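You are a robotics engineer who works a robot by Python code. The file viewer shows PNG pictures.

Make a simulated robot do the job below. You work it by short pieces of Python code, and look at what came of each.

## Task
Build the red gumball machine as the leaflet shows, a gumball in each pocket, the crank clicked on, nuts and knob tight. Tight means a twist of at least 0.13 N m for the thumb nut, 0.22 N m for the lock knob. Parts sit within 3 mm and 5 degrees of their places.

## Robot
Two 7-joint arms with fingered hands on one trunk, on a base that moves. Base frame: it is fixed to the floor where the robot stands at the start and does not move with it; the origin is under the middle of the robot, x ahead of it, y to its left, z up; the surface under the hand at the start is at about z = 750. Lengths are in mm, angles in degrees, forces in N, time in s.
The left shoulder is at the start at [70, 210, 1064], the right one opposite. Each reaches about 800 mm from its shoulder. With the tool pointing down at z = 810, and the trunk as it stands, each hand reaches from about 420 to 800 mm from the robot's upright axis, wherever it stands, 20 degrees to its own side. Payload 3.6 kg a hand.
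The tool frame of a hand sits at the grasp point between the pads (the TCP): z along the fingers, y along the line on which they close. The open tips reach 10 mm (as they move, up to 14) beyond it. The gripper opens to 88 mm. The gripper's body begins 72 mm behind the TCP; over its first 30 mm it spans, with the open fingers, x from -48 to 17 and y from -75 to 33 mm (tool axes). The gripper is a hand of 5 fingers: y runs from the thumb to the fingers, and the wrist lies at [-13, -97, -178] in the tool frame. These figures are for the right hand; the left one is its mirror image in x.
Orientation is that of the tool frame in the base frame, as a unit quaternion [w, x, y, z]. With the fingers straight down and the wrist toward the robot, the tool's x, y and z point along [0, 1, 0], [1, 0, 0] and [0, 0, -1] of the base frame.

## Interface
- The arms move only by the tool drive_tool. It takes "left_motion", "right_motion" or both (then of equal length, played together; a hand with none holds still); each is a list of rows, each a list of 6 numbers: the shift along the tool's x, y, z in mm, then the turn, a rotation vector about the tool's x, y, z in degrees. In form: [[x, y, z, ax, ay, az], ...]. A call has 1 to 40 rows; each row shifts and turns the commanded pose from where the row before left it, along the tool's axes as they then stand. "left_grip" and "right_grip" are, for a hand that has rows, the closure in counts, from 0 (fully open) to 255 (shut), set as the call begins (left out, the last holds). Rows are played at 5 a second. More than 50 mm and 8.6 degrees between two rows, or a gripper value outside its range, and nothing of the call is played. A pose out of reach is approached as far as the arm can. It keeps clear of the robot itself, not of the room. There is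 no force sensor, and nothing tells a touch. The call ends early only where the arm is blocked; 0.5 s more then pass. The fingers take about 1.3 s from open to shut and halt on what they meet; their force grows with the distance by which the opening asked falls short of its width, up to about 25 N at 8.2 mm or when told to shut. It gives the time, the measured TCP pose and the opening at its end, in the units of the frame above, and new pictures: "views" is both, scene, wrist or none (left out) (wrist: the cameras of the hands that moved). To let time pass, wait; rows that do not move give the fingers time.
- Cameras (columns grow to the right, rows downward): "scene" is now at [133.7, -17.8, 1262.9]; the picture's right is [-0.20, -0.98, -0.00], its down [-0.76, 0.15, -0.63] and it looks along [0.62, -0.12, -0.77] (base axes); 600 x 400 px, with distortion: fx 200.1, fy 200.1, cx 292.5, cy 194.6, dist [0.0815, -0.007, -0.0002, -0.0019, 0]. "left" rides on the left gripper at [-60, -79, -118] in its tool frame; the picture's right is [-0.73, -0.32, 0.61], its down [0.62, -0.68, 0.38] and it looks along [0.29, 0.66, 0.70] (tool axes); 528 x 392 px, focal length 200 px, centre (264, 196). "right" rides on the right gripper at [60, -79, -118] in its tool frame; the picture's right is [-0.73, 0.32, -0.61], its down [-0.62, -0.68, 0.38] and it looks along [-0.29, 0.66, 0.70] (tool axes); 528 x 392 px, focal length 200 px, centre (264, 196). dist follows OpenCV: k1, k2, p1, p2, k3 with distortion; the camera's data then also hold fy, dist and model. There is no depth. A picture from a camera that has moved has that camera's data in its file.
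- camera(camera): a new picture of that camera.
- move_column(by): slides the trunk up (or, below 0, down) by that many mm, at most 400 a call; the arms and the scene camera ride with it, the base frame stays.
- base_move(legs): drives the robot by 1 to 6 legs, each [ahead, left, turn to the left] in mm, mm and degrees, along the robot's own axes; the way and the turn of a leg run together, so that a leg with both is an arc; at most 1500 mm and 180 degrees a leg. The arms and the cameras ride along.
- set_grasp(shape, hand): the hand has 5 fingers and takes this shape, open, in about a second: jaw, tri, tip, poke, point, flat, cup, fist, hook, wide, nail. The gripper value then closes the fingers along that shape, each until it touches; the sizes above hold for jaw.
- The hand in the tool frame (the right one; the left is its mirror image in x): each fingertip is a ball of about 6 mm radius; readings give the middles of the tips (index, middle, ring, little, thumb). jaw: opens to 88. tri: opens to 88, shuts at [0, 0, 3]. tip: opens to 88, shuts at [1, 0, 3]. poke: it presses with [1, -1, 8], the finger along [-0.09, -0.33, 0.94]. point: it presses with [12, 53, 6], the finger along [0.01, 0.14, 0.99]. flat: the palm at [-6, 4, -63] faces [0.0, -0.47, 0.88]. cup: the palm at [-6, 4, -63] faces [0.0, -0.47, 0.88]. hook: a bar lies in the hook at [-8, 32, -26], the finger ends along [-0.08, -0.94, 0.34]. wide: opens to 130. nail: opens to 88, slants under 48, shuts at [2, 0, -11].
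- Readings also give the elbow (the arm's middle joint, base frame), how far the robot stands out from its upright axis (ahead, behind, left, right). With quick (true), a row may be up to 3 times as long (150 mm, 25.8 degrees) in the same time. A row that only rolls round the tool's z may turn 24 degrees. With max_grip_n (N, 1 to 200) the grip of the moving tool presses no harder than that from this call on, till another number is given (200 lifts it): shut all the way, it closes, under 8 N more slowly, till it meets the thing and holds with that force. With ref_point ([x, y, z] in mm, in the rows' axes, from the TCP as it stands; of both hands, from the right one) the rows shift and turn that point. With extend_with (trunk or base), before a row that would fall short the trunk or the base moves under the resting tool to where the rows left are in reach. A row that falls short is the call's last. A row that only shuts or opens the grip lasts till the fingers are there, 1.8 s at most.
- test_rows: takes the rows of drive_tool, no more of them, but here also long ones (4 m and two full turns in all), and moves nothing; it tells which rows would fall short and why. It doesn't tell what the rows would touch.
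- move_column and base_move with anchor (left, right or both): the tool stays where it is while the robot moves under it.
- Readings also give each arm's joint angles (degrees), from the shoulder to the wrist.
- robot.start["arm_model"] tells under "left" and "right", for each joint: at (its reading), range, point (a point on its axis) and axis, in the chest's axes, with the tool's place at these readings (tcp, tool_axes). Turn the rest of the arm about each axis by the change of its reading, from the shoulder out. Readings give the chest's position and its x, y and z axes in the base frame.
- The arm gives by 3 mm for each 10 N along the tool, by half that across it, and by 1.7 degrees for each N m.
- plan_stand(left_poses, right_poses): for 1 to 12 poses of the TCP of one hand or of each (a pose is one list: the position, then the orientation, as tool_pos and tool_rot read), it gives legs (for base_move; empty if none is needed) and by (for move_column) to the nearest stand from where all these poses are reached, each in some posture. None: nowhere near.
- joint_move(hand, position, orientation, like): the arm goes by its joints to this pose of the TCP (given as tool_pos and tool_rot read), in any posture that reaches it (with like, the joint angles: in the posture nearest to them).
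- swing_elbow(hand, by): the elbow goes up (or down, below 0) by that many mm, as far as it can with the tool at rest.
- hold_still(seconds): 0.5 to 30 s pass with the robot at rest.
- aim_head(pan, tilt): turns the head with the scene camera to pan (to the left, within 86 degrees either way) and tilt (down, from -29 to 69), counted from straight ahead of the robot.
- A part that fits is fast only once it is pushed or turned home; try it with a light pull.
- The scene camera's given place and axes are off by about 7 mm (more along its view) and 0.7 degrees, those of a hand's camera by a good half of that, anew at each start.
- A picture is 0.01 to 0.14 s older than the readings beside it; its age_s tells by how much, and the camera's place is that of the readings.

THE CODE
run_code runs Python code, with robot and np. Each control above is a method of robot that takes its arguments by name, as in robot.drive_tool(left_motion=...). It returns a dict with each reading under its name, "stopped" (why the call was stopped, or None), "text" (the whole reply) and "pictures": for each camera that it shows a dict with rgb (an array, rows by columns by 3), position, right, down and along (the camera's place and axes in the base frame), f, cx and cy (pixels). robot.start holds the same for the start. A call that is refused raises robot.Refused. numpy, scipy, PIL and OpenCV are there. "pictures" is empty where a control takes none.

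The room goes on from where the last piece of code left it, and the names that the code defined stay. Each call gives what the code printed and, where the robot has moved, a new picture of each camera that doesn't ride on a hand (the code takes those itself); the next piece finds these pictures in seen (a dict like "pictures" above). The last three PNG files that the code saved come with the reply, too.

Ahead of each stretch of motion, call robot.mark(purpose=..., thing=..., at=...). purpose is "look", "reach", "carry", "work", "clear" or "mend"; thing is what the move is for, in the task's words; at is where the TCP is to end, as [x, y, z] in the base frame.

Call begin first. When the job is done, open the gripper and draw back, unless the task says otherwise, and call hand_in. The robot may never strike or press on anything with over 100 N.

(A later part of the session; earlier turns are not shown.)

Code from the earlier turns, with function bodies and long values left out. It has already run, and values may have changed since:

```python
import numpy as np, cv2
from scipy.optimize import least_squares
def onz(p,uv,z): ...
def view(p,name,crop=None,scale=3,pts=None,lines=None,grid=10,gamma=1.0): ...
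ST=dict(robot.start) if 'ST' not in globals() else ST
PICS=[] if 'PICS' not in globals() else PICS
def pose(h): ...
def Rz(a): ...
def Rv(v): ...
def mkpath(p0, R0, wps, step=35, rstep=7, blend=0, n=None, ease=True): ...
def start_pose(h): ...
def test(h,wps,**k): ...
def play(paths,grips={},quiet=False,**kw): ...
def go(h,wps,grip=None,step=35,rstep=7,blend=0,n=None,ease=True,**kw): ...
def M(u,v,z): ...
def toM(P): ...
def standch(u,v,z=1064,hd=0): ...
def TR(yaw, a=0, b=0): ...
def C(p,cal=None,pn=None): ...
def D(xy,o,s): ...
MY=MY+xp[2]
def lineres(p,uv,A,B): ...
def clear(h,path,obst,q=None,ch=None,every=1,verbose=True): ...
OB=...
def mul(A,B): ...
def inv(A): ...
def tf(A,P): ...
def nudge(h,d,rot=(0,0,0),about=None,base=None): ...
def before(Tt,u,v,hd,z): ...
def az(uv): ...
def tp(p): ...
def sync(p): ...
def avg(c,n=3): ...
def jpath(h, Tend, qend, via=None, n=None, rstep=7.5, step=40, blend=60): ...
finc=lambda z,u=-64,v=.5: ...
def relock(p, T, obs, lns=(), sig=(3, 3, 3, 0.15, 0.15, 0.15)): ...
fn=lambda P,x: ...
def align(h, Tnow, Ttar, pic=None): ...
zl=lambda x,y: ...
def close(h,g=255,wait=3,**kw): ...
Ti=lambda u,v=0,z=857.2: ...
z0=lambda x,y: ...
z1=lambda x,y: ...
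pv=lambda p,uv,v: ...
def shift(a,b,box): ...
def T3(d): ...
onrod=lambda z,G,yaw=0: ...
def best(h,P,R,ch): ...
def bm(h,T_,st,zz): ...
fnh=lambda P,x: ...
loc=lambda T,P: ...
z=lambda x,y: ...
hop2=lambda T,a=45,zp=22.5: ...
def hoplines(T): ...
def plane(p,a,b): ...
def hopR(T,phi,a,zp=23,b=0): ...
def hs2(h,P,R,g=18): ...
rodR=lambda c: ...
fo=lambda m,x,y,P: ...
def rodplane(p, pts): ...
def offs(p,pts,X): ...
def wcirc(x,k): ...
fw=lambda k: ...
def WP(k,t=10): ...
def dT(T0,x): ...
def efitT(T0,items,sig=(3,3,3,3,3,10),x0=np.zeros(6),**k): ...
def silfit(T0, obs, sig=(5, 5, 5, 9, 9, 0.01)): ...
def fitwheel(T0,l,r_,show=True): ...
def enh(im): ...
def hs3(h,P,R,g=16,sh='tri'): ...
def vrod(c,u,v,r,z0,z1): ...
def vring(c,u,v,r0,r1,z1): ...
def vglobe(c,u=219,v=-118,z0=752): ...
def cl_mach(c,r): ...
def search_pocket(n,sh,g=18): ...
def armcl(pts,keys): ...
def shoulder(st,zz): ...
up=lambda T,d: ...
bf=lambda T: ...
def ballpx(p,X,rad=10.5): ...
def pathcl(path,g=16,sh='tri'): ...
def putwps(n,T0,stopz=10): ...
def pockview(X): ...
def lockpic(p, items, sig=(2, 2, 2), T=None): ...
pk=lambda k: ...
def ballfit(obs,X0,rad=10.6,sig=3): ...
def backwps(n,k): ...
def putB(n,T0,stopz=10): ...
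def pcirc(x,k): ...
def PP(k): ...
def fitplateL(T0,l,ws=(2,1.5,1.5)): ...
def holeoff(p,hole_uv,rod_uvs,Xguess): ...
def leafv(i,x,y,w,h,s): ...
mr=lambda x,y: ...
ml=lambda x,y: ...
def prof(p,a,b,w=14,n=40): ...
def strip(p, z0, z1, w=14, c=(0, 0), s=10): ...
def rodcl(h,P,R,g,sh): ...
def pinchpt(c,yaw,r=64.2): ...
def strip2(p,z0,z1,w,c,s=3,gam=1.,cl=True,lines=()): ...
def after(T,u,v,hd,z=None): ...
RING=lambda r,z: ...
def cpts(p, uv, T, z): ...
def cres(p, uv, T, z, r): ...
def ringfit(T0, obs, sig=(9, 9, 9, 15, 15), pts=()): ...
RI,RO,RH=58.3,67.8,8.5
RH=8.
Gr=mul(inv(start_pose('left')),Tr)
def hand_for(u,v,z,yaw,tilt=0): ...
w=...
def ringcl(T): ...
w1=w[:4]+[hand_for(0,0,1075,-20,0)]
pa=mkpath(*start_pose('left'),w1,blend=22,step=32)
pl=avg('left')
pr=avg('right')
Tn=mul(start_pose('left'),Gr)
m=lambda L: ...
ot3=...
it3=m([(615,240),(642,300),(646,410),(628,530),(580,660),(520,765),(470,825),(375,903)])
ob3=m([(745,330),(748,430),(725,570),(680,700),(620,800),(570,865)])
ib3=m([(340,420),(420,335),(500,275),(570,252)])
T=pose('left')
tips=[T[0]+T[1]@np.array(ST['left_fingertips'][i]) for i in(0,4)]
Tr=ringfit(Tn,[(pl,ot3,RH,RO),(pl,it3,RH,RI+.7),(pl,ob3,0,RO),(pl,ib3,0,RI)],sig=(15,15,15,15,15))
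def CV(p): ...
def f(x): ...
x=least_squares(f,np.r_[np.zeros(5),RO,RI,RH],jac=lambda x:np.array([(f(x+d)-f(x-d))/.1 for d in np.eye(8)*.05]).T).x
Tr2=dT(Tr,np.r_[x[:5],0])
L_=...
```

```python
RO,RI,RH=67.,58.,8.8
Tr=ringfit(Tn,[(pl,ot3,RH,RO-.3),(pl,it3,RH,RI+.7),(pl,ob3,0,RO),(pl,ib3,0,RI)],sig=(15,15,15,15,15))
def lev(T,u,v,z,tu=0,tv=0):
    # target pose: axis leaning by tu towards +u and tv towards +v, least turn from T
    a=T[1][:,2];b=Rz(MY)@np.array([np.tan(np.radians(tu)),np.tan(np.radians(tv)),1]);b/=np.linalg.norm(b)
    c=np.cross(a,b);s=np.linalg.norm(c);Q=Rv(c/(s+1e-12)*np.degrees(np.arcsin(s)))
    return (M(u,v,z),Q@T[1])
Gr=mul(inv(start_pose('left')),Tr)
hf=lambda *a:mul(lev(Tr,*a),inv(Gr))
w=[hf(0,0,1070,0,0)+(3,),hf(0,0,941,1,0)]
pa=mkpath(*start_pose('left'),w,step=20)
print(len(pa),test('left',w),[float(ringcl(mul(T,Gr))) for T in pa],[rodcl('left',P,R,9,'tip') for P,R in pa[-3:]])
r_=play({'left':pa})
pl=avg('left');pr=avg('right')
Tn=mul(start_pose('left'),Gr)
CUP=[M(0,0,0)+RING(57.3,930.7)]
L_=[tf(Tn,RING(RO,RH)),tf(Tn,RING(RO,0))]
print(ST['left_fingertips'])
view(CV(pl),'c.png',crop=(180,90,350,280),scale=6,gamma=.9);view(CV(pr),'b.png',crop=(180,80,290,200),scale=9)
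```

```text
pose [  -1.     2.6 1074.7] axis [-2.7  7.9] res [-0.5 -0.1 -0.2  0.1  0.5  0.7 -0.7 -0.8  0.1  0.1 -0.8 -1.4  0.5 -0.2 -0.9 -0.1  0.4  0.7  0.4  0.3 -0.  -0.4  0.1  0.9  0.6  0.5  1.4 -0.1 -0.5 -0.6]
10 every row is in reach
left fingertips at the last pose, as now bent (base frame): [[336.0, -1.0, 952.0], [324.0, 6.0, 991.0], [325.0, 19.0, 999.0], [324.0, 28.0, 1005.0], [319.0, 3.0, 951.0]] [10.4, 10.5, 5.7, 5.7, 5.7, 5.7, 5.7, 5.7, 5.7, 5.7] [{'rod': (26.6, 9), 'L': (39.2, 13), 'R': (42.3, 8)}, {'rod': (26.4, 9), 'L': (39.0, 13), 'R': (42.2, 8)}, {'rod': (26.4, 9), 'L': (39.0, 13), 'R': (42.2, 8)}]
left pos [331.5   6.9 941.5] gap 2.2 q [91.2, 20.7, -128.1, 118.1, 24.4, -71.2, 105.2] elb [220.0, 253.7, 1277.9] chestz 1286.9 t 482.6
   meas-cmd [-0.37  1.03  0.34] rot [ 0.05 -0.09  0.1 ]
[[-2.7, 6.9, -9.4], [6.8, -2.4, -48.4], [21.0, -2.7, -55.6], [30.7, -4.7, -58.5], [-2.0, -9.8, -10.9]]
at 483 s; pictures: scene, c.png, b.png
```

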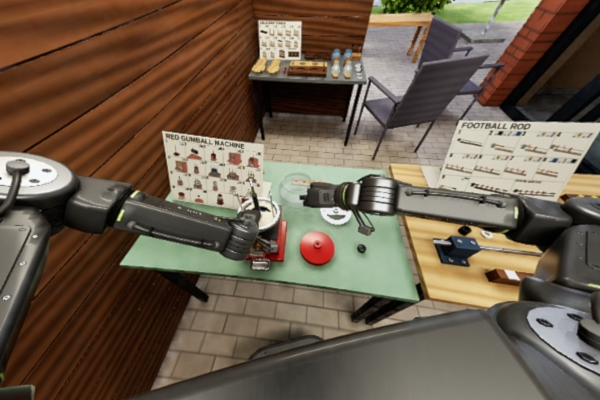

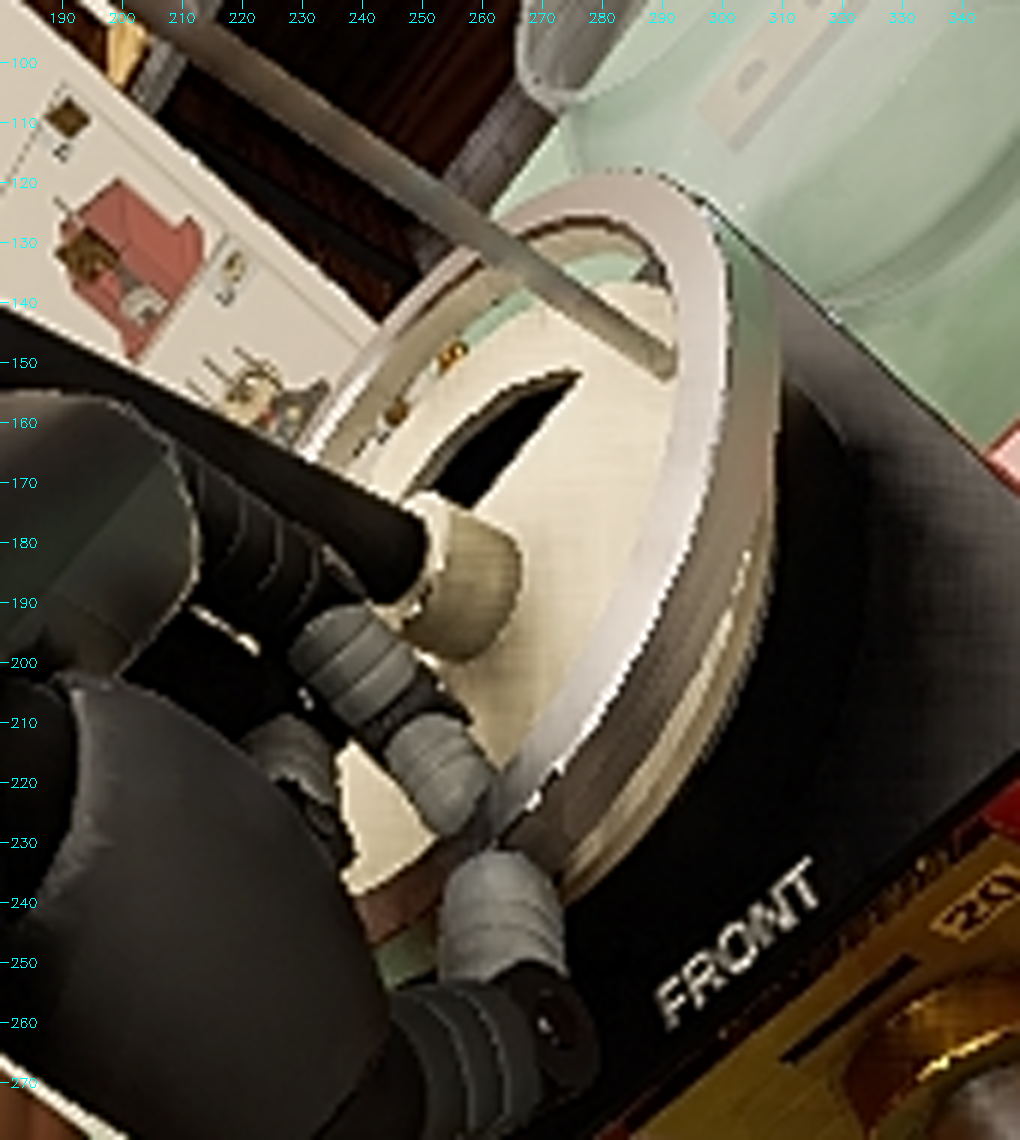

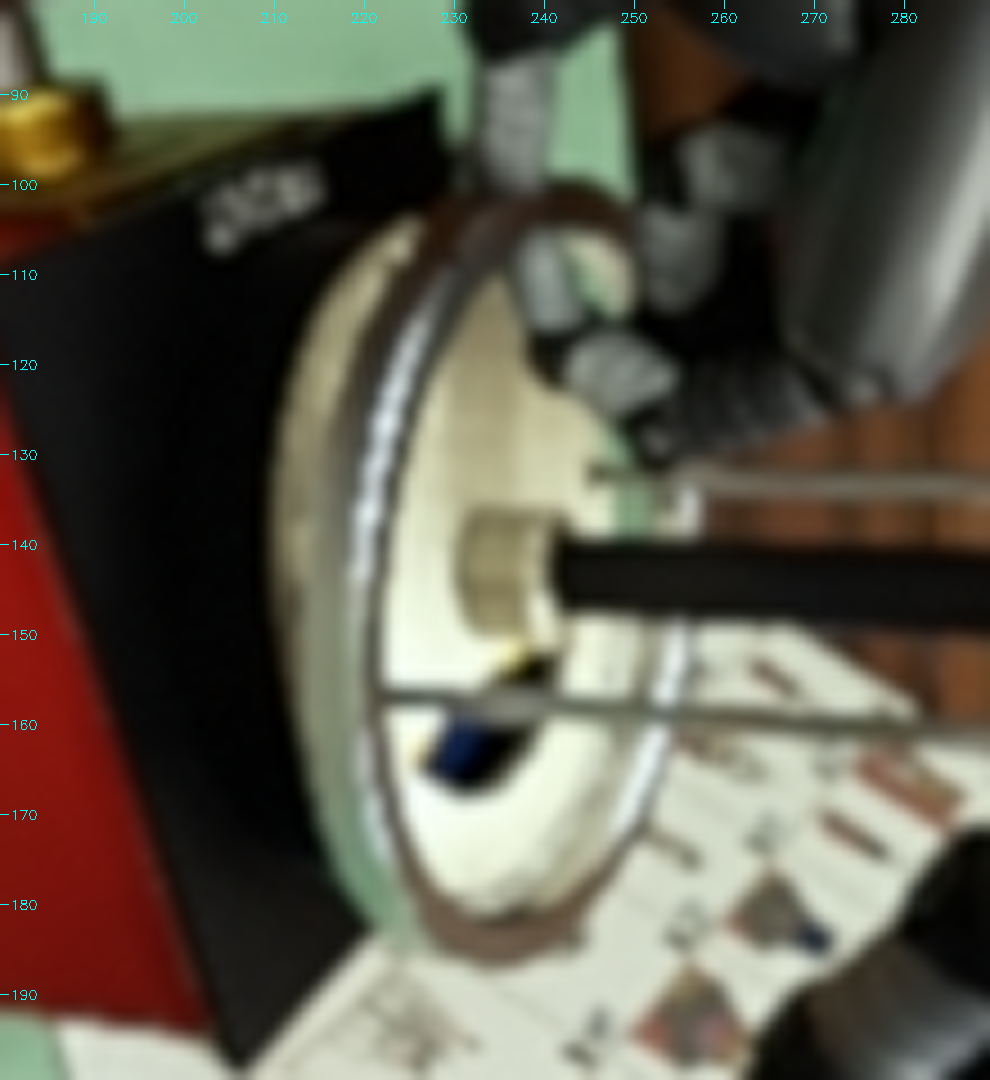

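```python
m=lambda L:[D(q,(180,90),6) for q in L];m2=lambda L:[D(q,(180,80),9) for q in L]
ot3=m([(310,425),(380,328),(560,185),(625,170),(690,200),(722,270),(728,370),(705,490),(665,610),(605,725),(535,815),(370,940)])
it3=m([(645,235),(672,290),(678,380),(660,500),(620,600),(560,700),(505,770),(440,850),(360,895)])
ob3=m([(777,330),(775,440),(742,545),(695,665),(635,780),(570,860)])
ib3=m([(365,425),(420,372),(500,300),(600,252)])
plL=m([(370,470),(440,385),(500,325),(600,283),(665,290)])     # plate top edge, far side
plLb=m([(750,660),(700,760),(640,840),(570,905)])              # plate lower edge, near side
otR=m2([(440,280),(385,380),(362,500),(358,620),(368,760),(400,880),(450,950),(500,968),(580,925),(645,820),(686,660),(698,510),(635,215),(570,180)])
itR=m2([(450,330),(405,420),(383,560),(384,700),(400,820),(440,900),(490,915),(560,890)])
plRb=m2([(380,240),(315,315),(280,420),(270,520),(278,620)])
Z0=(M(0,0,0),Rz(MY))
def f(x):
    T=dT(Tn,np.r_[x[:5],0]);ro,ri,h,rp,zp,tp_=x[5:11];r=[]
    for p,n in((pl,x[11:14]),(pr,x[14:17])):
        sh=lambda T:(T[0]+Rz(MY)@n,T[1])
        if p is pl:
            r+=[cres(p,ot3,sh(T),h,ro-.3),cres(p,it3,sh(T),h,ri+.7),cres(p,ob3,sh(T),0,ro),cres(p,ib3,sh(T),0,ri),cres(p,plL,sh(Z0),zp,rp),cres(p,plLb,sh(Z0),zp-tp_,rp)]
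            LN=[(m([(200,40),(430,205),(650,355)]),-49),(m([(30,352),(200,445),(390,535)]),0)]
        else:
            r+=[cres(p,otR,sh(T),h,ro-.3),cres(p,itR,sh(T),h,ri+.7),cres(p,plRb,sh(Z0),zp-tp_,rp)]
            LN=[(m2([(720,478),(950,485)]),49),(m2([(600,580),(950,590)]),0),(m2([(400,697),(680,713),(960,730)]),-49)]
        for uv,v in LN: r.append(np.array([lineres(C(p),q,M(0,v,930)+Rz(MY)@n,M(0,v,1050)+Rz(MY)@n) for q in uv]).ravel())
    return np.r_[np.concatenate(r),x[11:]/1.5,(zp-930.7)/1,(tp_-3)/1]
x=least_squares(f,np.r_[np.zeros(5),RO,RI,RH,57.3,930.7,3,np.zeros(6)],jac=lambda x:np.array([(f(x+d)-f(x-d))/.1 for d in np.eye(17)*.05]).T).x
print(x.round(1),f(x).round(1));Tr=dT(Tn,np.r_[x[:5],0]);print(toM(Tr[0]),np.degrees(Rz(-MY)@Tr[1][:,2]))
for p,n,cr,s,nm in((pl,x[11:14],(180,90,350,280),6,'c.png'),(pr,x[14:17],(180,80,290,200),9,'b.png')):
    L_=[tf(Tr,RING(x[5],x[7])),tf(Tr,RING(x[6],0)),M(0,0,0)+RING(x[8],x[9])]
    view(CV(p),nm,crop=cr,scale=s,lines=[l+Rz(MY)@n for l in L_])
```

```text
[  2.9  -0.1  -3.9   1.2   2.3  68.3  59.1   8.5  58.3 930.    4.2   1.2  -0.6  -1.4  -0.4   1.5  -0.2] [ 0.5  0.3 -0.2  0.2 -0.  -0.5 -0.3 -0.2  0.6  1.   0.5 -0.8  0.5 -0.3 -0.6  0.3  0.1 -0.6 -1.   0.7  0.2  0.6  0.5 -0.9 -0.6  0.7  0.8  1.8 -0.1 -0.5 -0.1
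  1.2  0.   0.5 -0.6 -1.4  0.7  0.6  0.4  0.6 -1.2 -1.9 -1.4  3.6  1.7  1.7 -1.3  0.2 -0.1 -0.6 -0.5 -0.1  0.1 -0.1 -0.4 -0.2 -0.5 -0.4  0.8 -0.5 -0.7  0.4
  0.2  0.2  1.2  1.5 -0.6 -1.6 -0.7 -0.1  0.  -0.1 -0.6 -0.2 -0.   0.2 -0.4  0.  -0.4 -0.7  0.8 -0.4 -1.  -0.3  1.  -0.1 -0.7  1.2]
[  2.88  -0.15 937.13] [ 3.35 -1.2  57.19]
at 483 s; pictures: c.png, b.png
```

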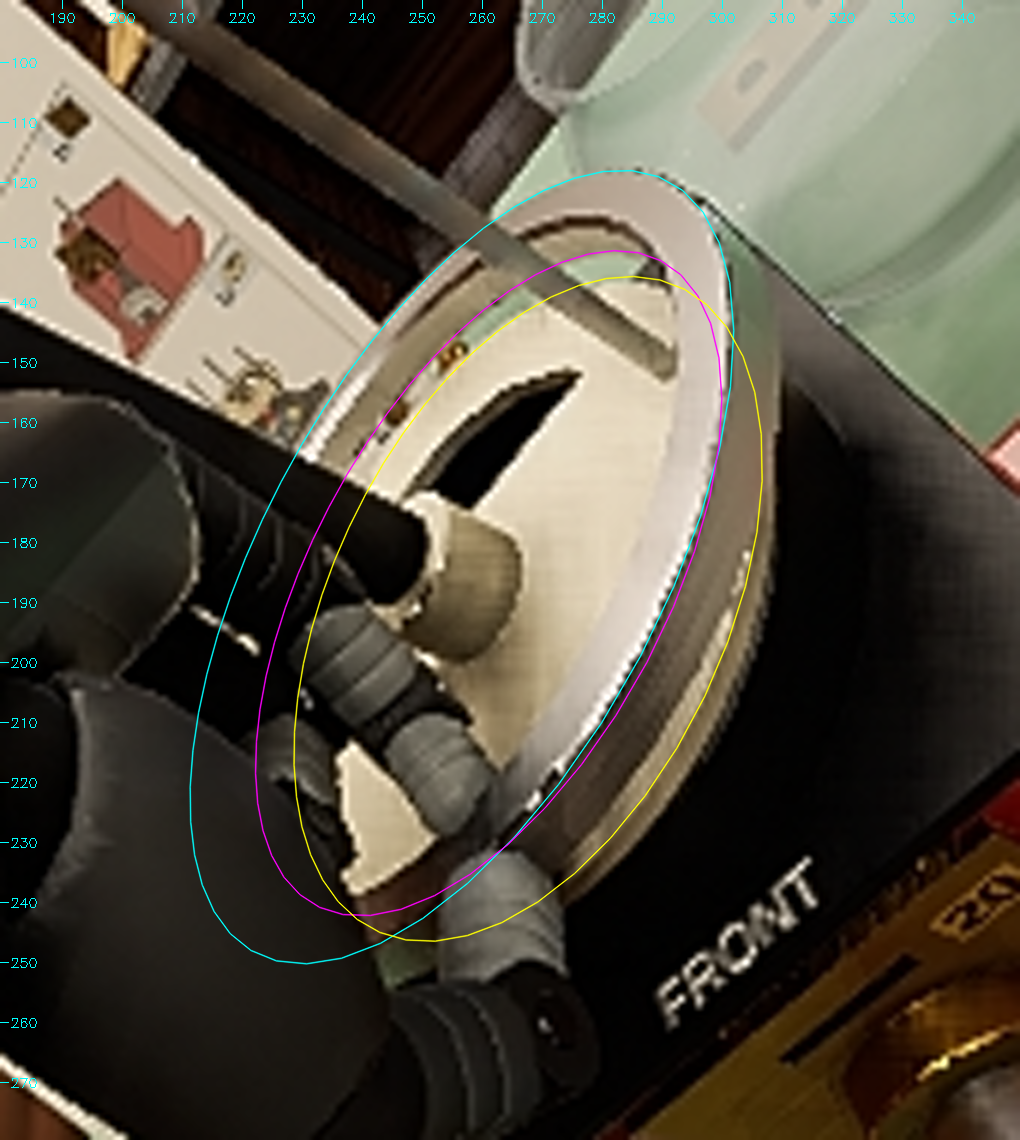

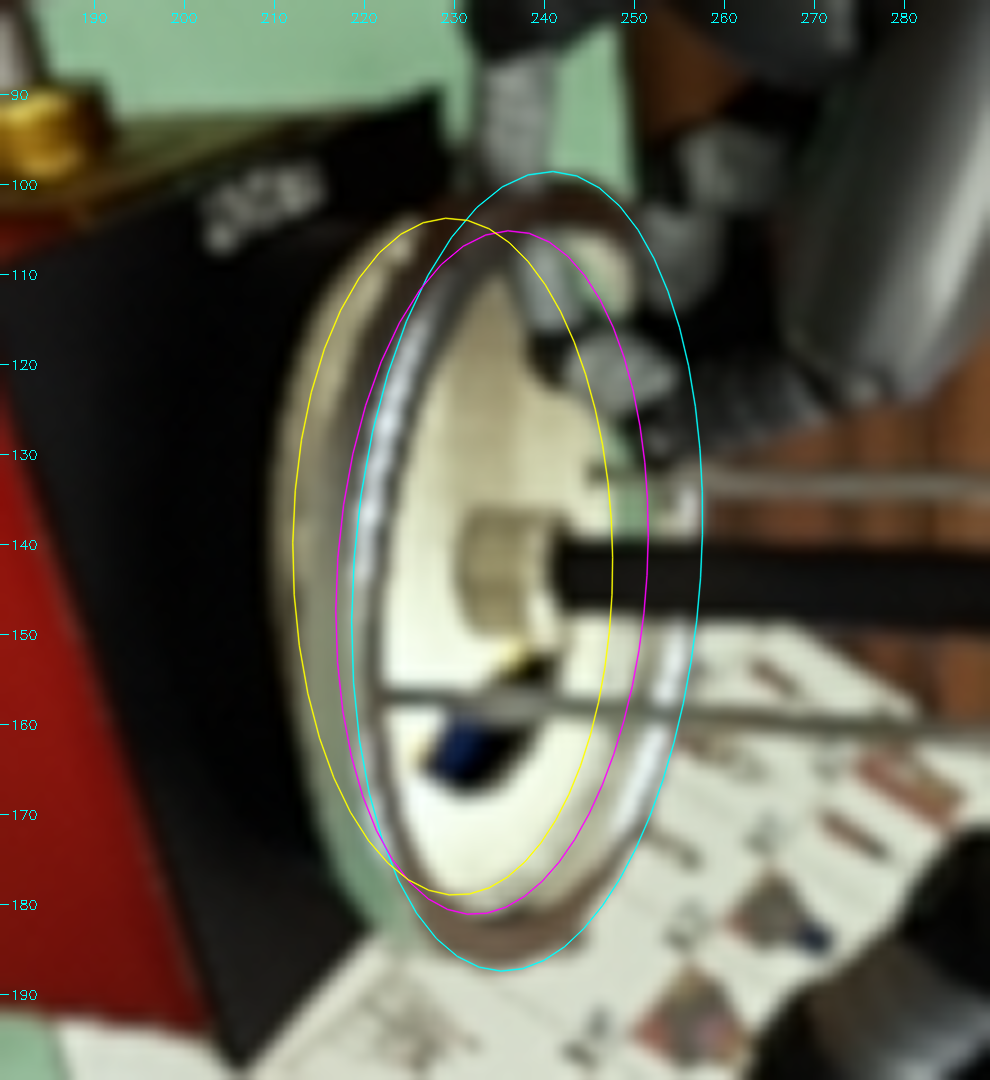

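```python
b0=start_pose('left')
w=[nudge('left',d,base=b0)+(n,) for d,n in [((-1,0,-6),2),((-3.2,.15,-8),2),((-3.0,.15,-11.5),2)]]
robot.mark(purpose='carry',thing='chrome ring',at=[float(x) for x in w[-1][0]])
r_=go('left',w,ease=False)
pl=avg('left');pr=avg('right')
print(ST['left_fingertips'])
view(CV(pl),'c.png',crop=(180,90,350,280),scale=6,gamma=.9);view(CV(pr),'b.png',crop=(180,80,290,200),scale=9)
```

```text
left pos [328.8   5.6 930.7] gap 2.2 q [89.5, 20.4, -128.5, 117.4, 22.8, -71.5, 105.7] elb [219.7, 253.1, 1269.0] chestz 1286.9 t 484.4
   meas-cmd [-0.15 -0.97  1.04] rot [ 0.05 -0.09  0.1 ]
[[-2.7, 6.9, -9.4], [6.8, -2.4, -48.4], [21.0, -2.7, -55.6], [30.7, -4.7, -58.5], [-2.0, -9.8, -10.9]]
at 484 s; pictures: scene, c.png, b.png
```

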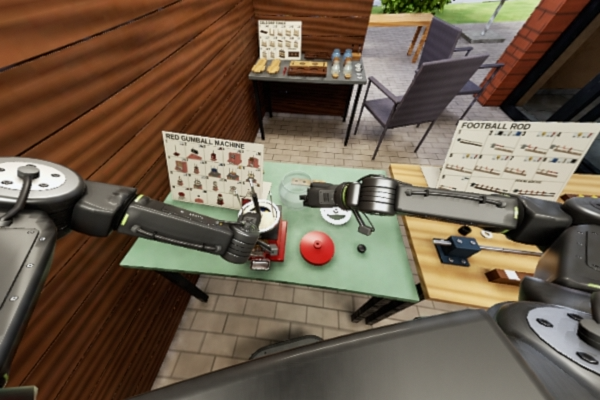

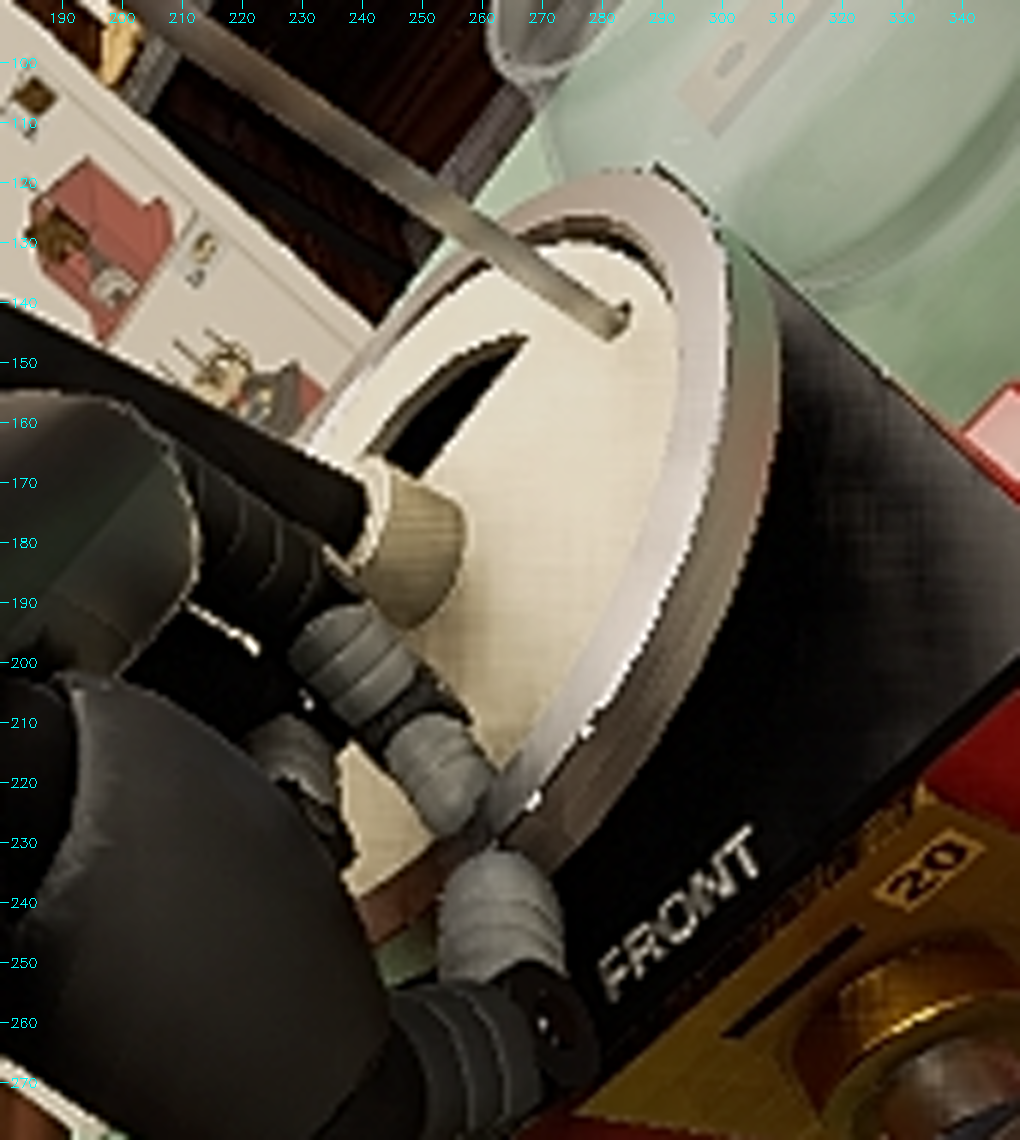

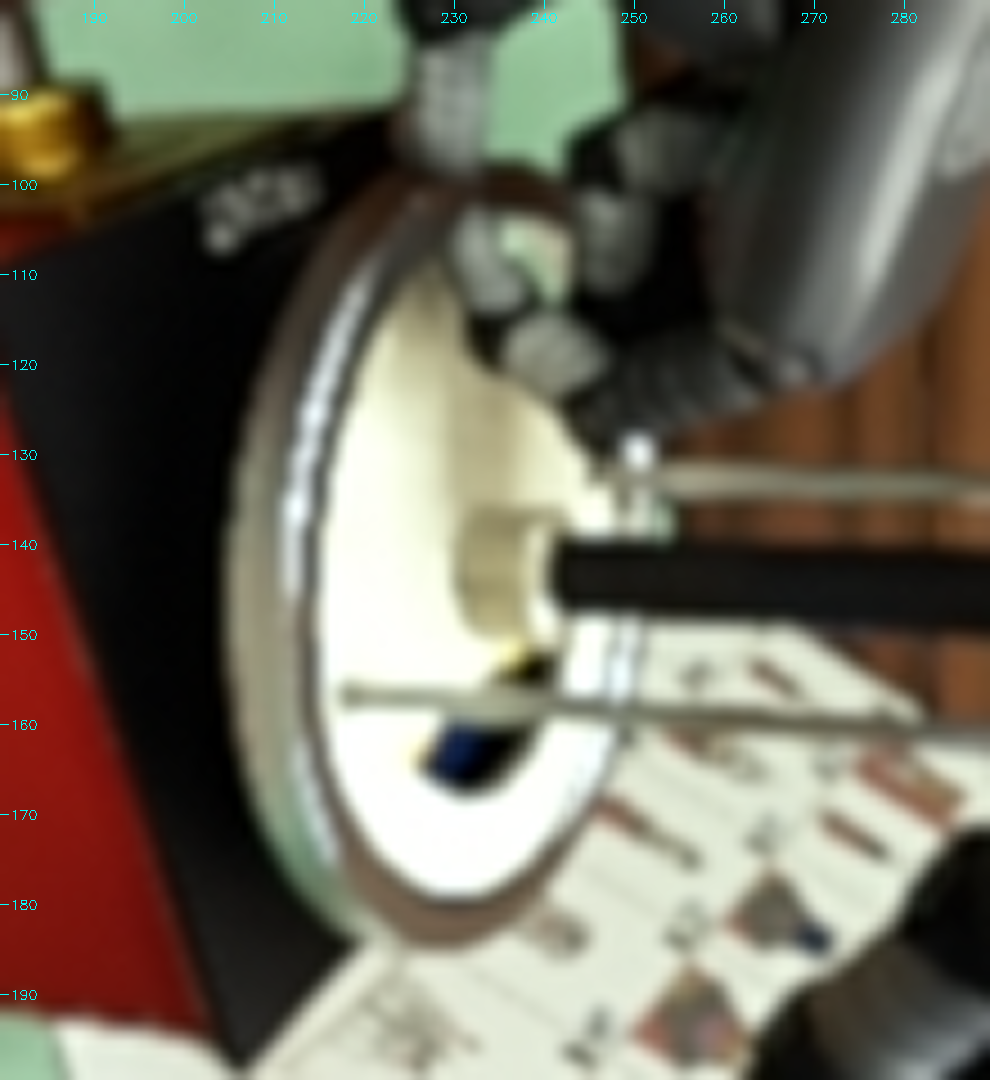

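```python
robot.mark(purpose='clear',thing='chrome ring',at=[float(x) for x in start_pose('left')[0]])
r_=play({'left':[start_pose('left')]*3},{'left':195})
pl=avg('left');pr=avg('right')
L_=[M(0,0,902)+RING(68.3,8.5),M(0,0,902)+RING(68.3,0)]
view(CV(pl),'c.png',crop=(180,90,370,290),scale=6,gamma=.8,lines=L_);view(CV(pr),'b.png',crop=(170,80,280,200),scale=9,gamma=.8,lines=L_)
```

```text
left pos [328.9   5.6 931.1] gap 20.0 q [89.5, 20.4, -128.5, 117.4, 22.7, -71.6, 105.8] elb [219.7, 253.1, 1269.0] chestz 1286.9 t 485.9
   meas-cmd [-0.05 -0.97  1.44] rot [ 0.05 -0.09  0.1 ]
at 486 s; pictures: scene, c.png, b.png
```

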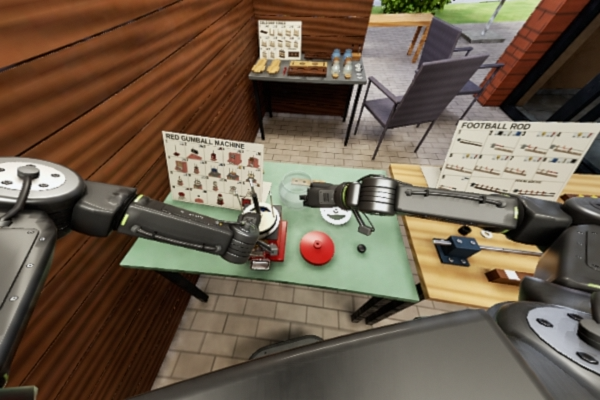

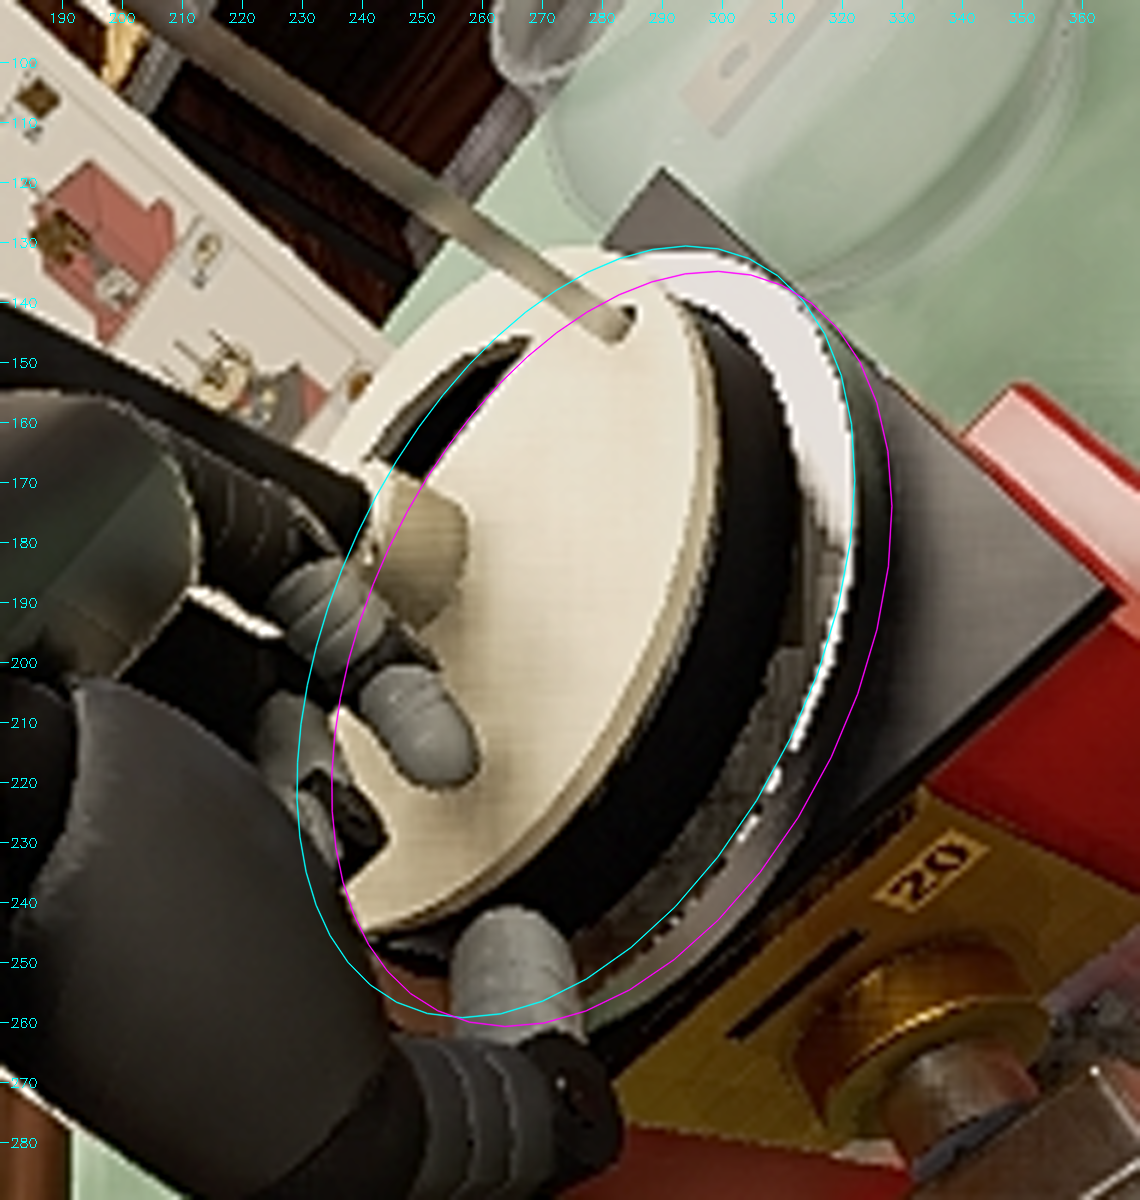

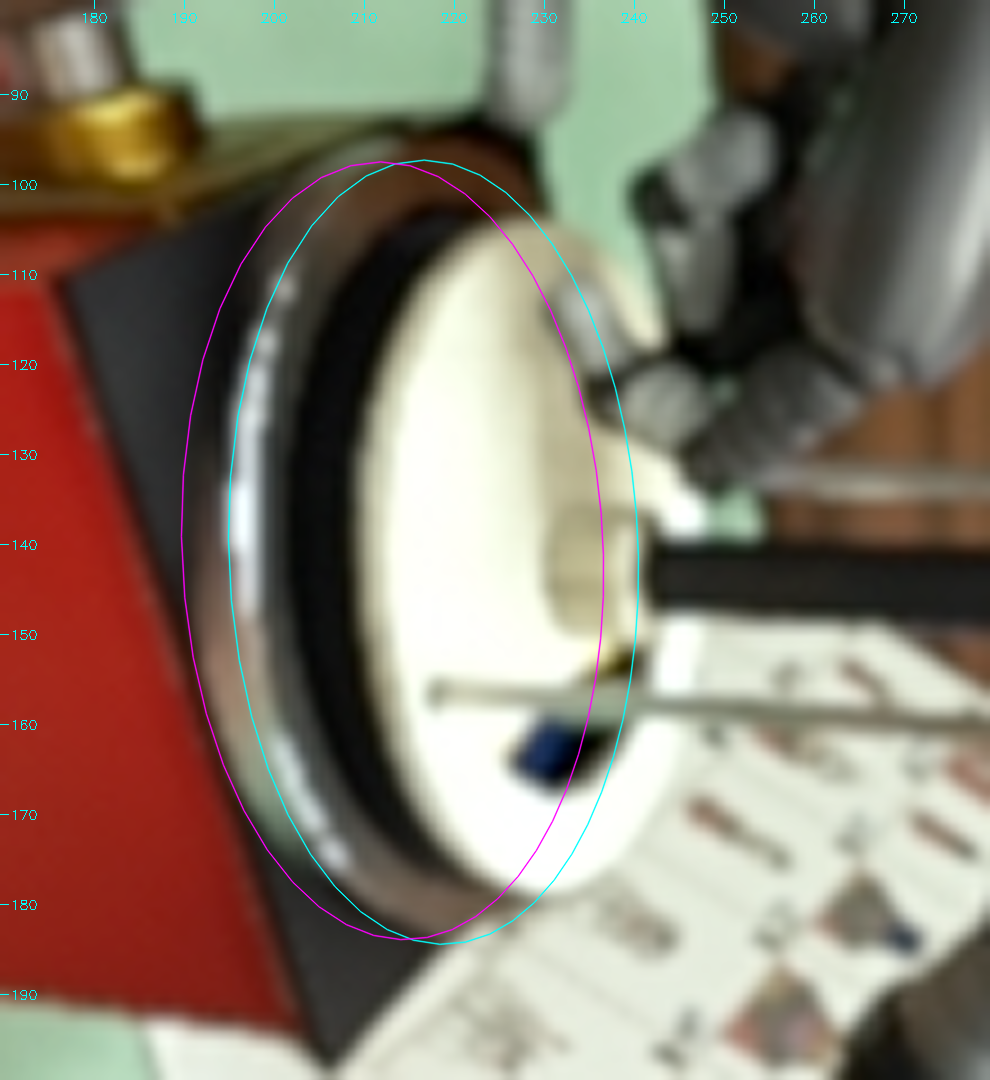

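```python
GC=np.array([219.,-118.]);RW=59.7
def gh(h,u,v,z,psi,a=10,b=0,rw=RW):
    s=1 if h=='right' else -1;p=np.radians(psi)
    return (M(u+s*rw*np.sin(p),v-s*rw*np.cos(p),z),TR(psi+s*90,-s*a,b))
for h in('left','right'):
    P,R=gh(h,0,0,1035,0,10,10);print(h,toM(P+R@[-13 if h=='right' else 13,-97,-178]).round())
print('pick')
for st in [(-341,-257,20),(-360,-240,20),(-380,-230,15),(-360,-280,25)]:
    for zz in(1100,1200,1290):
        print(st,zz,[[bm(h,gh(h,*GC,877,psi,a),st,zz) for h in('left','right')] for psi,a in((10,10),(20,10),(20,20))])
print('place')
for st in [(-341,-257,20),(-360,-240,20),(-380,-230,15),(-360,-280,25),(-360,-280,35)]:
    for zz in(1200,1300,1400):
        print(st,zz,[[bm(h,gh(h,0,0,z,45,a),st,zz) for h in('left','right')] for z,a in((1240,10),(1035,10),(1240,20),(1035,20))])
```

```text
left [ -21.  124. 1226.]
right [ -21. -124. 1226.]
pick
(-341, -257, 20) 1100 [[' 22', ' 22'], [' 22', ' 22'], [' 22', ' 22']]
(-341, -257, 20) 1200 [[' 22', ' 22'], [' 22', ' 22'], [' 22', ' 22']]
(-341, -257, 20) 1290 [[' 22', ' 22'], [' 22', ' 22'], [' 22', ' 22']]
(-360, -240, 20) 1100 [[' 22', ' 22'], [' 22', ' 22'], [' 22', ' 22']]
(-360, -240, 20) 1200 [[' 22', ' 22'], [' 22', ' 22'], [' 22', ' 22']]
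(-360, -240, 20) 1290 [[' 22', ' 22'], [' 22', ' 22'], [' 22', ' 22']]
(-380, -230, 15) 1100 [[' 22', ' 22'], [' 22', ' 22'], [' 22', ' 22']]
(-380, -230, 15) 1200 [[' 22', ' 22'], [' 22', ' 22'], [' 22', ' 22']]
(-380, -230, 15) 1290 [[' 22', ' 22'], [' 22', ' 22'], [' 22', ' 22']]
(-360, -280, 25) 1100 [[' 22', ' 22'], [' 22', ' 22'], [' 22', ' 22']]
(-360, -280, 25) 1200 [[' 22', ' 22'], [' 22', ' 22'], [' 22', ' 22']]
(-360, -280, 25) 1290 [['  -', ' 22'], [' 22', ' 22'], [' 22', ' 22']]
place
(-341, -257, 20) 1200 [[' 16', ' 16'], ['  5', ' 22'], [' 16', ' 22'], ['  -', ' 22']]
(-341, -257, 20) 1300 [[' 10', ' 22'], ['  8', ' 22'], ['  -', ' 22'], ['  -', ' 22']]
(-341, -257, 20) 1400 [['  5', ' 22'], [' 18', ' 22'], ['  -', ' 22'], [' 13', ' 22']]
(-360, -240, 20) 1200 [[' 16', ' 10'], ['  6', ' 22'], [' 16', ' 22'], ['  -', ' 22']]
(-360, -240, 20) 1300 [[' 12', ' 22'], ['  9', ' 22'], ['  6', ' 22'], ['  4', ' 22']]
(-360, -240, 20) 1400 [['  7', ' 22'], [' 19', ' 22'], ['  -', ' 22'], [' 15', ' 22']]
(-380, -230, 15) 1200 [[' 16', ' 10'], ['  6', ' 22'], [' 16', ' 16'], ['  -', ' 22']]
(-380, -230, 15) 1300 [[' 11', ' 16'], ['  9', ' 22'], ['  5', ' 22'], ['  -', ' 22']]
(-380, -230, 15) 1400 [['  6', ' 22'], [' 19', ' 22'], ['  -', ' 22'], [' 14', ' 22']]
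(-360, -280, 25) 1200 [[' 16', ' 10'], [' 14', ' 22'], [' 22', ' 22'], ['  8', ' 22']]
(-360, -280, 25) 1300 [[' 19', ' 22'], [' 17', ' 22'], [' 13', ' 22'], [' 11', ' 22']]
(-360, -280, 25) 1400 [[' 14', ' 22'], [' 22', ' 22'], ['  8', ' 22'], [' 21', ' 22']]
(-360, -280, 35) 1200 [[' 22', ' 16'], [' 22', ' 22'], [' 22', ' 22'], [' 16', ' 22']]
(-360, -280, 35) 1300 [[' 22', ' 22'], [' 22', ' 22'], [' 20', ' 22'], [' 19', ' 22']]
(-360, -280, 35) 1400 [[' 22', ' 22'], [' 22', ' 22'], [' 16', ' 22'], [' 22', ' 22']]
at 486 s; pictures: none, as the robot has not moved
```

```python
ps=avg('scene');view(CV(ps),'a.png',crop=(200,240,480,380),scale=6)
print([ (i,p['st'].get('stands out'),np.round(p['st'].get('robot x, y, heading'),0).tolist()) for i,p in PICS.items() if i in (0,1,2,76,155)] if isinstance(PICS,dict) else [(i,PICS[i]['st'].get('stands out'),PICS[i]['st'].get('robot x, y, heading')) for i in (0,1,2,76,155)])
```

```text
[(0, [649.0, 267.0, 334.0, 554.0], [-2.3, -0.8, -0.1]), (1, [649.0, 267.0, 334.0, 554.0], [-2.3, -0.8, -0.1]), (2, [649.0, 267.0, 334.0, 554.0], [-2.3, -0.8, -0.1]), (76, [656.0, 267.0, 537.0, 492.0], [26.9, -148.1, 13.6]), (155, [703.0, 267.0, 558.0, 471.0], [6.8, -198.6, 9.3])]
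at 486 s; pictures: a.png
```

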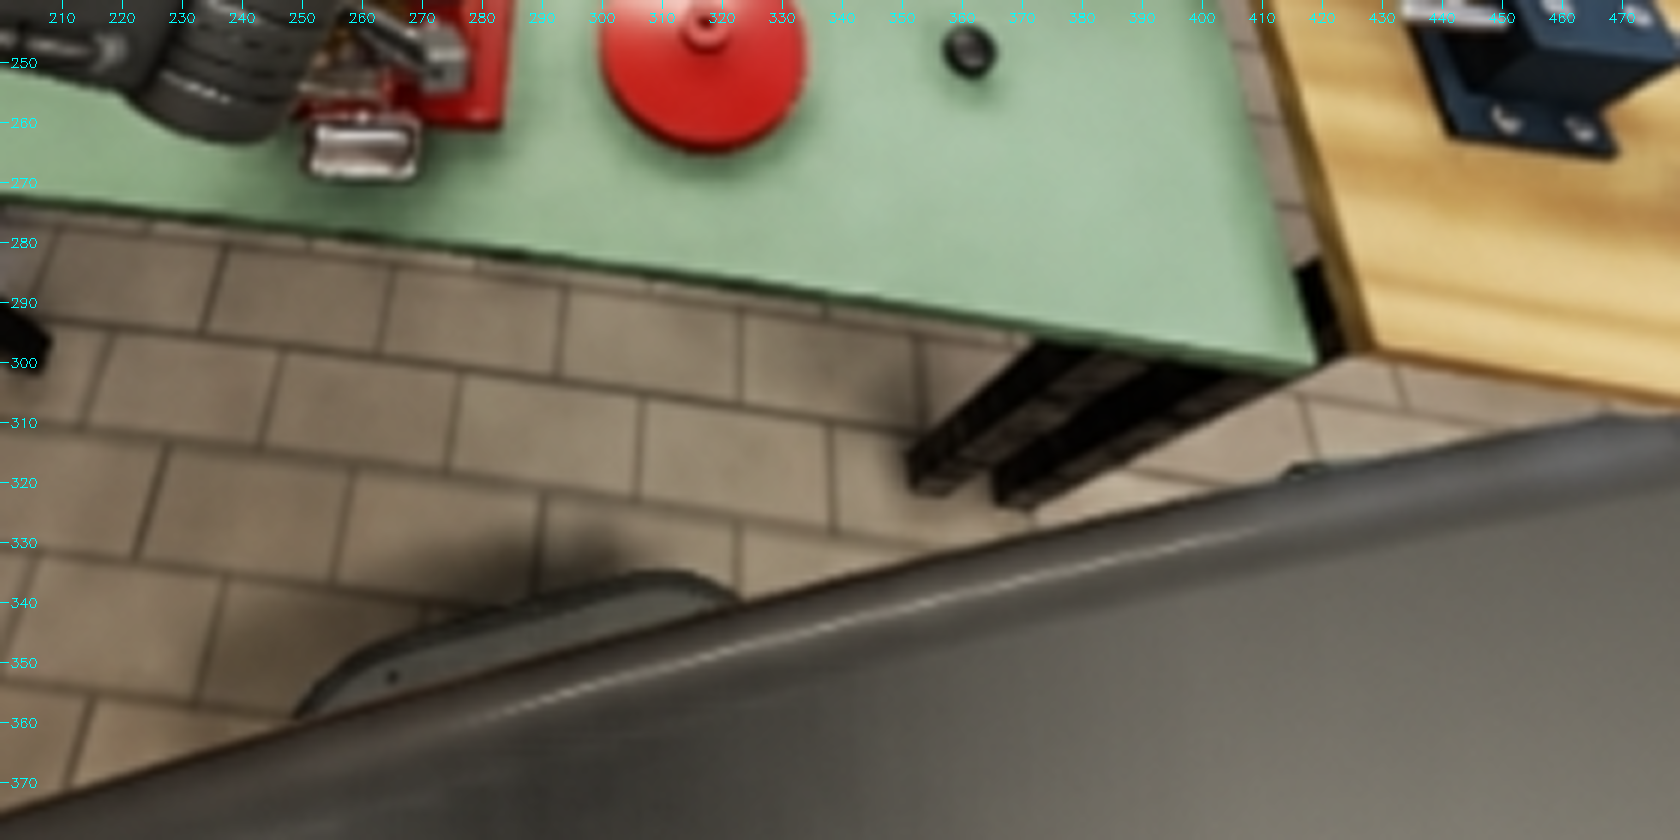

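```python
m=lambda L:np.array([D(q,(200,240),6) for q in L])
print('legs',toM(onz(C(ps),m([(915,492),(940,497),(1000,505)]),0)).round())
for z in(150,250):
    B=onz(C(ps),m([(300,712),(370,645),(640,572),(690,573),(740,600)]),z);x,y,t_=ST['robot x, y, heading'];print(z,((B-[x,y,0])@Rz(t_)).round())
OB['globe2']=OB['globe']
S2=(-350,-262,28)
for S2,zz in [((-350,-262,28),1290),((-350,-262,28),1230),((-345,-250,25),1260)]:
  ch2=standch(S2[0],S2[1],zz,S2[2])
  for psi0,psi1,a in [(25,45,10),(25,42,12)]:
    print(S2,zz,psi0,psi1,a)
    for h in('left','right'):
        W=[gh(h,*GC,1150,psi0,a),gh(h,*GC,877,psi0,a),gh(h,*GC,1000,psi0,a),gh(h,150,-85,1240,psi0+8,a),gh(h,0,0,1240,psi1,a),gh(h,0,0,1035,psi1,a)]
        pa=mkpath(*W[0],W[1:],step=45)
        o=best(h,*W[0],ch2)
        clear(h,pa,{k:OB[k] for k in ['rod','rodL','rodR','leaf','wall','stub','block']},q=o[1],ch=ch2)
```

```text
legs [[-143. -491.    0.]
 [-145. -516.    0.]
 [-147. -576.    0.]]
150 [[ 197.  194.  150.]
 [ 227.  132.  150.]
 [ 228. -110.  150.]
 [ 218. -154.  150.]
 [ 192. -192.  150.]]
250 [[ 192.  178.  250.]
 [ 220.  121.  250.]
 [ 220. -103.  250.]
 [ 211. -144.  250.]
 [ 187. -179.  250.]]
(-350, -262, 28) 1290 25 45 10
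left rows 25 ikerr 0.2 {'rod': (-24, 6, 'fore'), 'rodL': (-15, 6, 'fore'), 'rodR': (35, 6, 'fore'), 'leaf': (45, 6, 'hand4'), 'wall': (214, 23, 'fore'), 'stub': (518, 6, 'hand0'), 'block': (564, 6, 'hand0')} q [  88   61 -105  129   71  -41   -3]
right rows 25 ikerr 0.3 {'rod': (12, 22, 'hand0'), 'rodL': (49, 24, 'hand2'), 'rodR': (20, 24, 'hand0'), 'leaf': (131, 9, 'hand2'), 'wall': (532, 19, 'hand2'), 'stub': (311, 6, 'fore'), 'block': (310, 6, 'fore')} q [  99   29 -116  103  118  -34  -55]
(-350, -262, 28) 1290 25 42 12
left rows 25 ikerr 0.2 {'rod': (-22, 6, 'fore'), 'rodL': (-18, 6, 'fore'), 'rodR': (33, 6, 'fore'), 'leaf': (46, 6, 'hand4'), 'wall': (213, 22, 'fore'), 'stub': (518, 6, 'hand0'), 'block': (564, 6, 'hand0')} q [ 83  62 -99 128  71 -42  -8]
right rows 25 ikerr 0.3 {'rod': (12, 22, 'hand0'), 'rodL': (50, 24, 'hand2'), 'rodR': (19, 24, 'hand6'), 'leaf': (131, 9, 'hand2'), 'wall': (535, 24, 'hand2'), 'stub': (302, 6, 'fore'), 'block': (300, 6, 'fore')} q [  97   31 -114  107  108  -32  -45]
(-350, -262, 28) 1230 25 45 10
left rows 25 ikerr 0.2 {'rod': (-8, 6, 'fore'), 'rodL': (-17, 6, 'fore'), 'rodR': (46, 6, 'fore'), 'leaf': (45, 6, 'hand4'), 'wall': (219, 24, 'fore'), 'stub': (518, 6, 'hand0'), 'block': (564, 6, 'hand0')} q [ 113   59 -120  131   84  -38   -3]
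right rows 25 ikerr 0.3 {'rod': (12, 22, 'hand0'), 'rodL': (49, 24, 'hand2'), 'rodR': (20, 24, 'hand0'), 'leaf': (131, 9, 'hand2'), 'wall': (532, 19, 'hand2'), 'stub': (290, 6, 'fore'), 'block': (287, 6, 'fore')} q [ 106   30 -114  105  124  -39  -54]
(-350, -262, 28) 1230 25 42 12
left rows 25 ikerr 0.2 {'rod': (-6, 6, 'fore'), 'rodL': (-21, 6, 'fore'), 'rodR': (44, 6, 'fore'), 'leaf': (46, 6, 'hand4'), 'wall': (216, 24, 'fore'), 'stub': (518, 6, 'hand0'), 'block': (564, 6, 'hand0')} q [ 105   61 -111  131   83  -41   -8]
right rows 25 ikerr 0.3 {'rod': (12, 22, 'hand0'), 'rodL': (50, 24, 'hand2'), 'rodR': (19, 24, 'hand6'), 'leaf': (131, 9, 'hand2'), 'wall': (535, 24, 'hand2'), 'stub': (305, 6, 'upper'), 'block': (304, 6, 'fore')} q [ 116   27 -125  109  132  -27  -57]
(-345, -250, 25) 1260 25 45 10
left rows 25 ikerr 0.2 {'rod': (0, 6, 'fore'), 'rodL': (-16, 6, 'fore'), 'rodR': (52, 6, 'fore'), 'leaf': (45, 6, 'hand4'), 'wall': (199, 23, 'fore'), 'stub': (518, 6, 'hand0'), 'block': (564, 6, 'hand0')} q [  95   66 -106  135   72  -44    2]
right rows 25 ikerr 0.3 {'rod': (12, 22, 'hand0'), 'rodL': (49, 24, 'hand2'), 'rodR': (20, 24, 'hand0'), 'leaf': (131, 9, 'hand2'), 'wall': (532, 19, 'hand2'), 'stub': (313, 6, 'fore'), 'block': (311, 6, 'fore')} q [ 108   25 -121  104  131  -32  -62]
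(-345, -250, 25) 1260 25 42 12
left rows 25 ikerr 0.2 {'rod': (0, 6, 'fore'), 'rodL': (-19, 6, 'fore'), 'rodR': (49, 6, 'fore'), 'leaf': (46, 6, 'hand4'), 'wall': (199, 22, 'fore'), 'stub': (518, 6, 'hand0'), 'block': (564, 6, 'hand0')} q [  90   66 -101  134   73  -45   -4]
right rows 25 ikerr 0.3 {'rod': (12, 22, 'hand0'), 'rodL': (50, 24, 'hand2'), 'rodR': (19, 24, 'hand6'), 'leaf': (131, 9, 'hand2'), 'wall': (535, 24, 'hand2'), 'stub': (302, 6, 'fore'), 'block': (299, 6, 'fore')} q [ 107   27 -120  108  120  -29  -51]
at 486 s; pictures: none, as the robot has not moved
```

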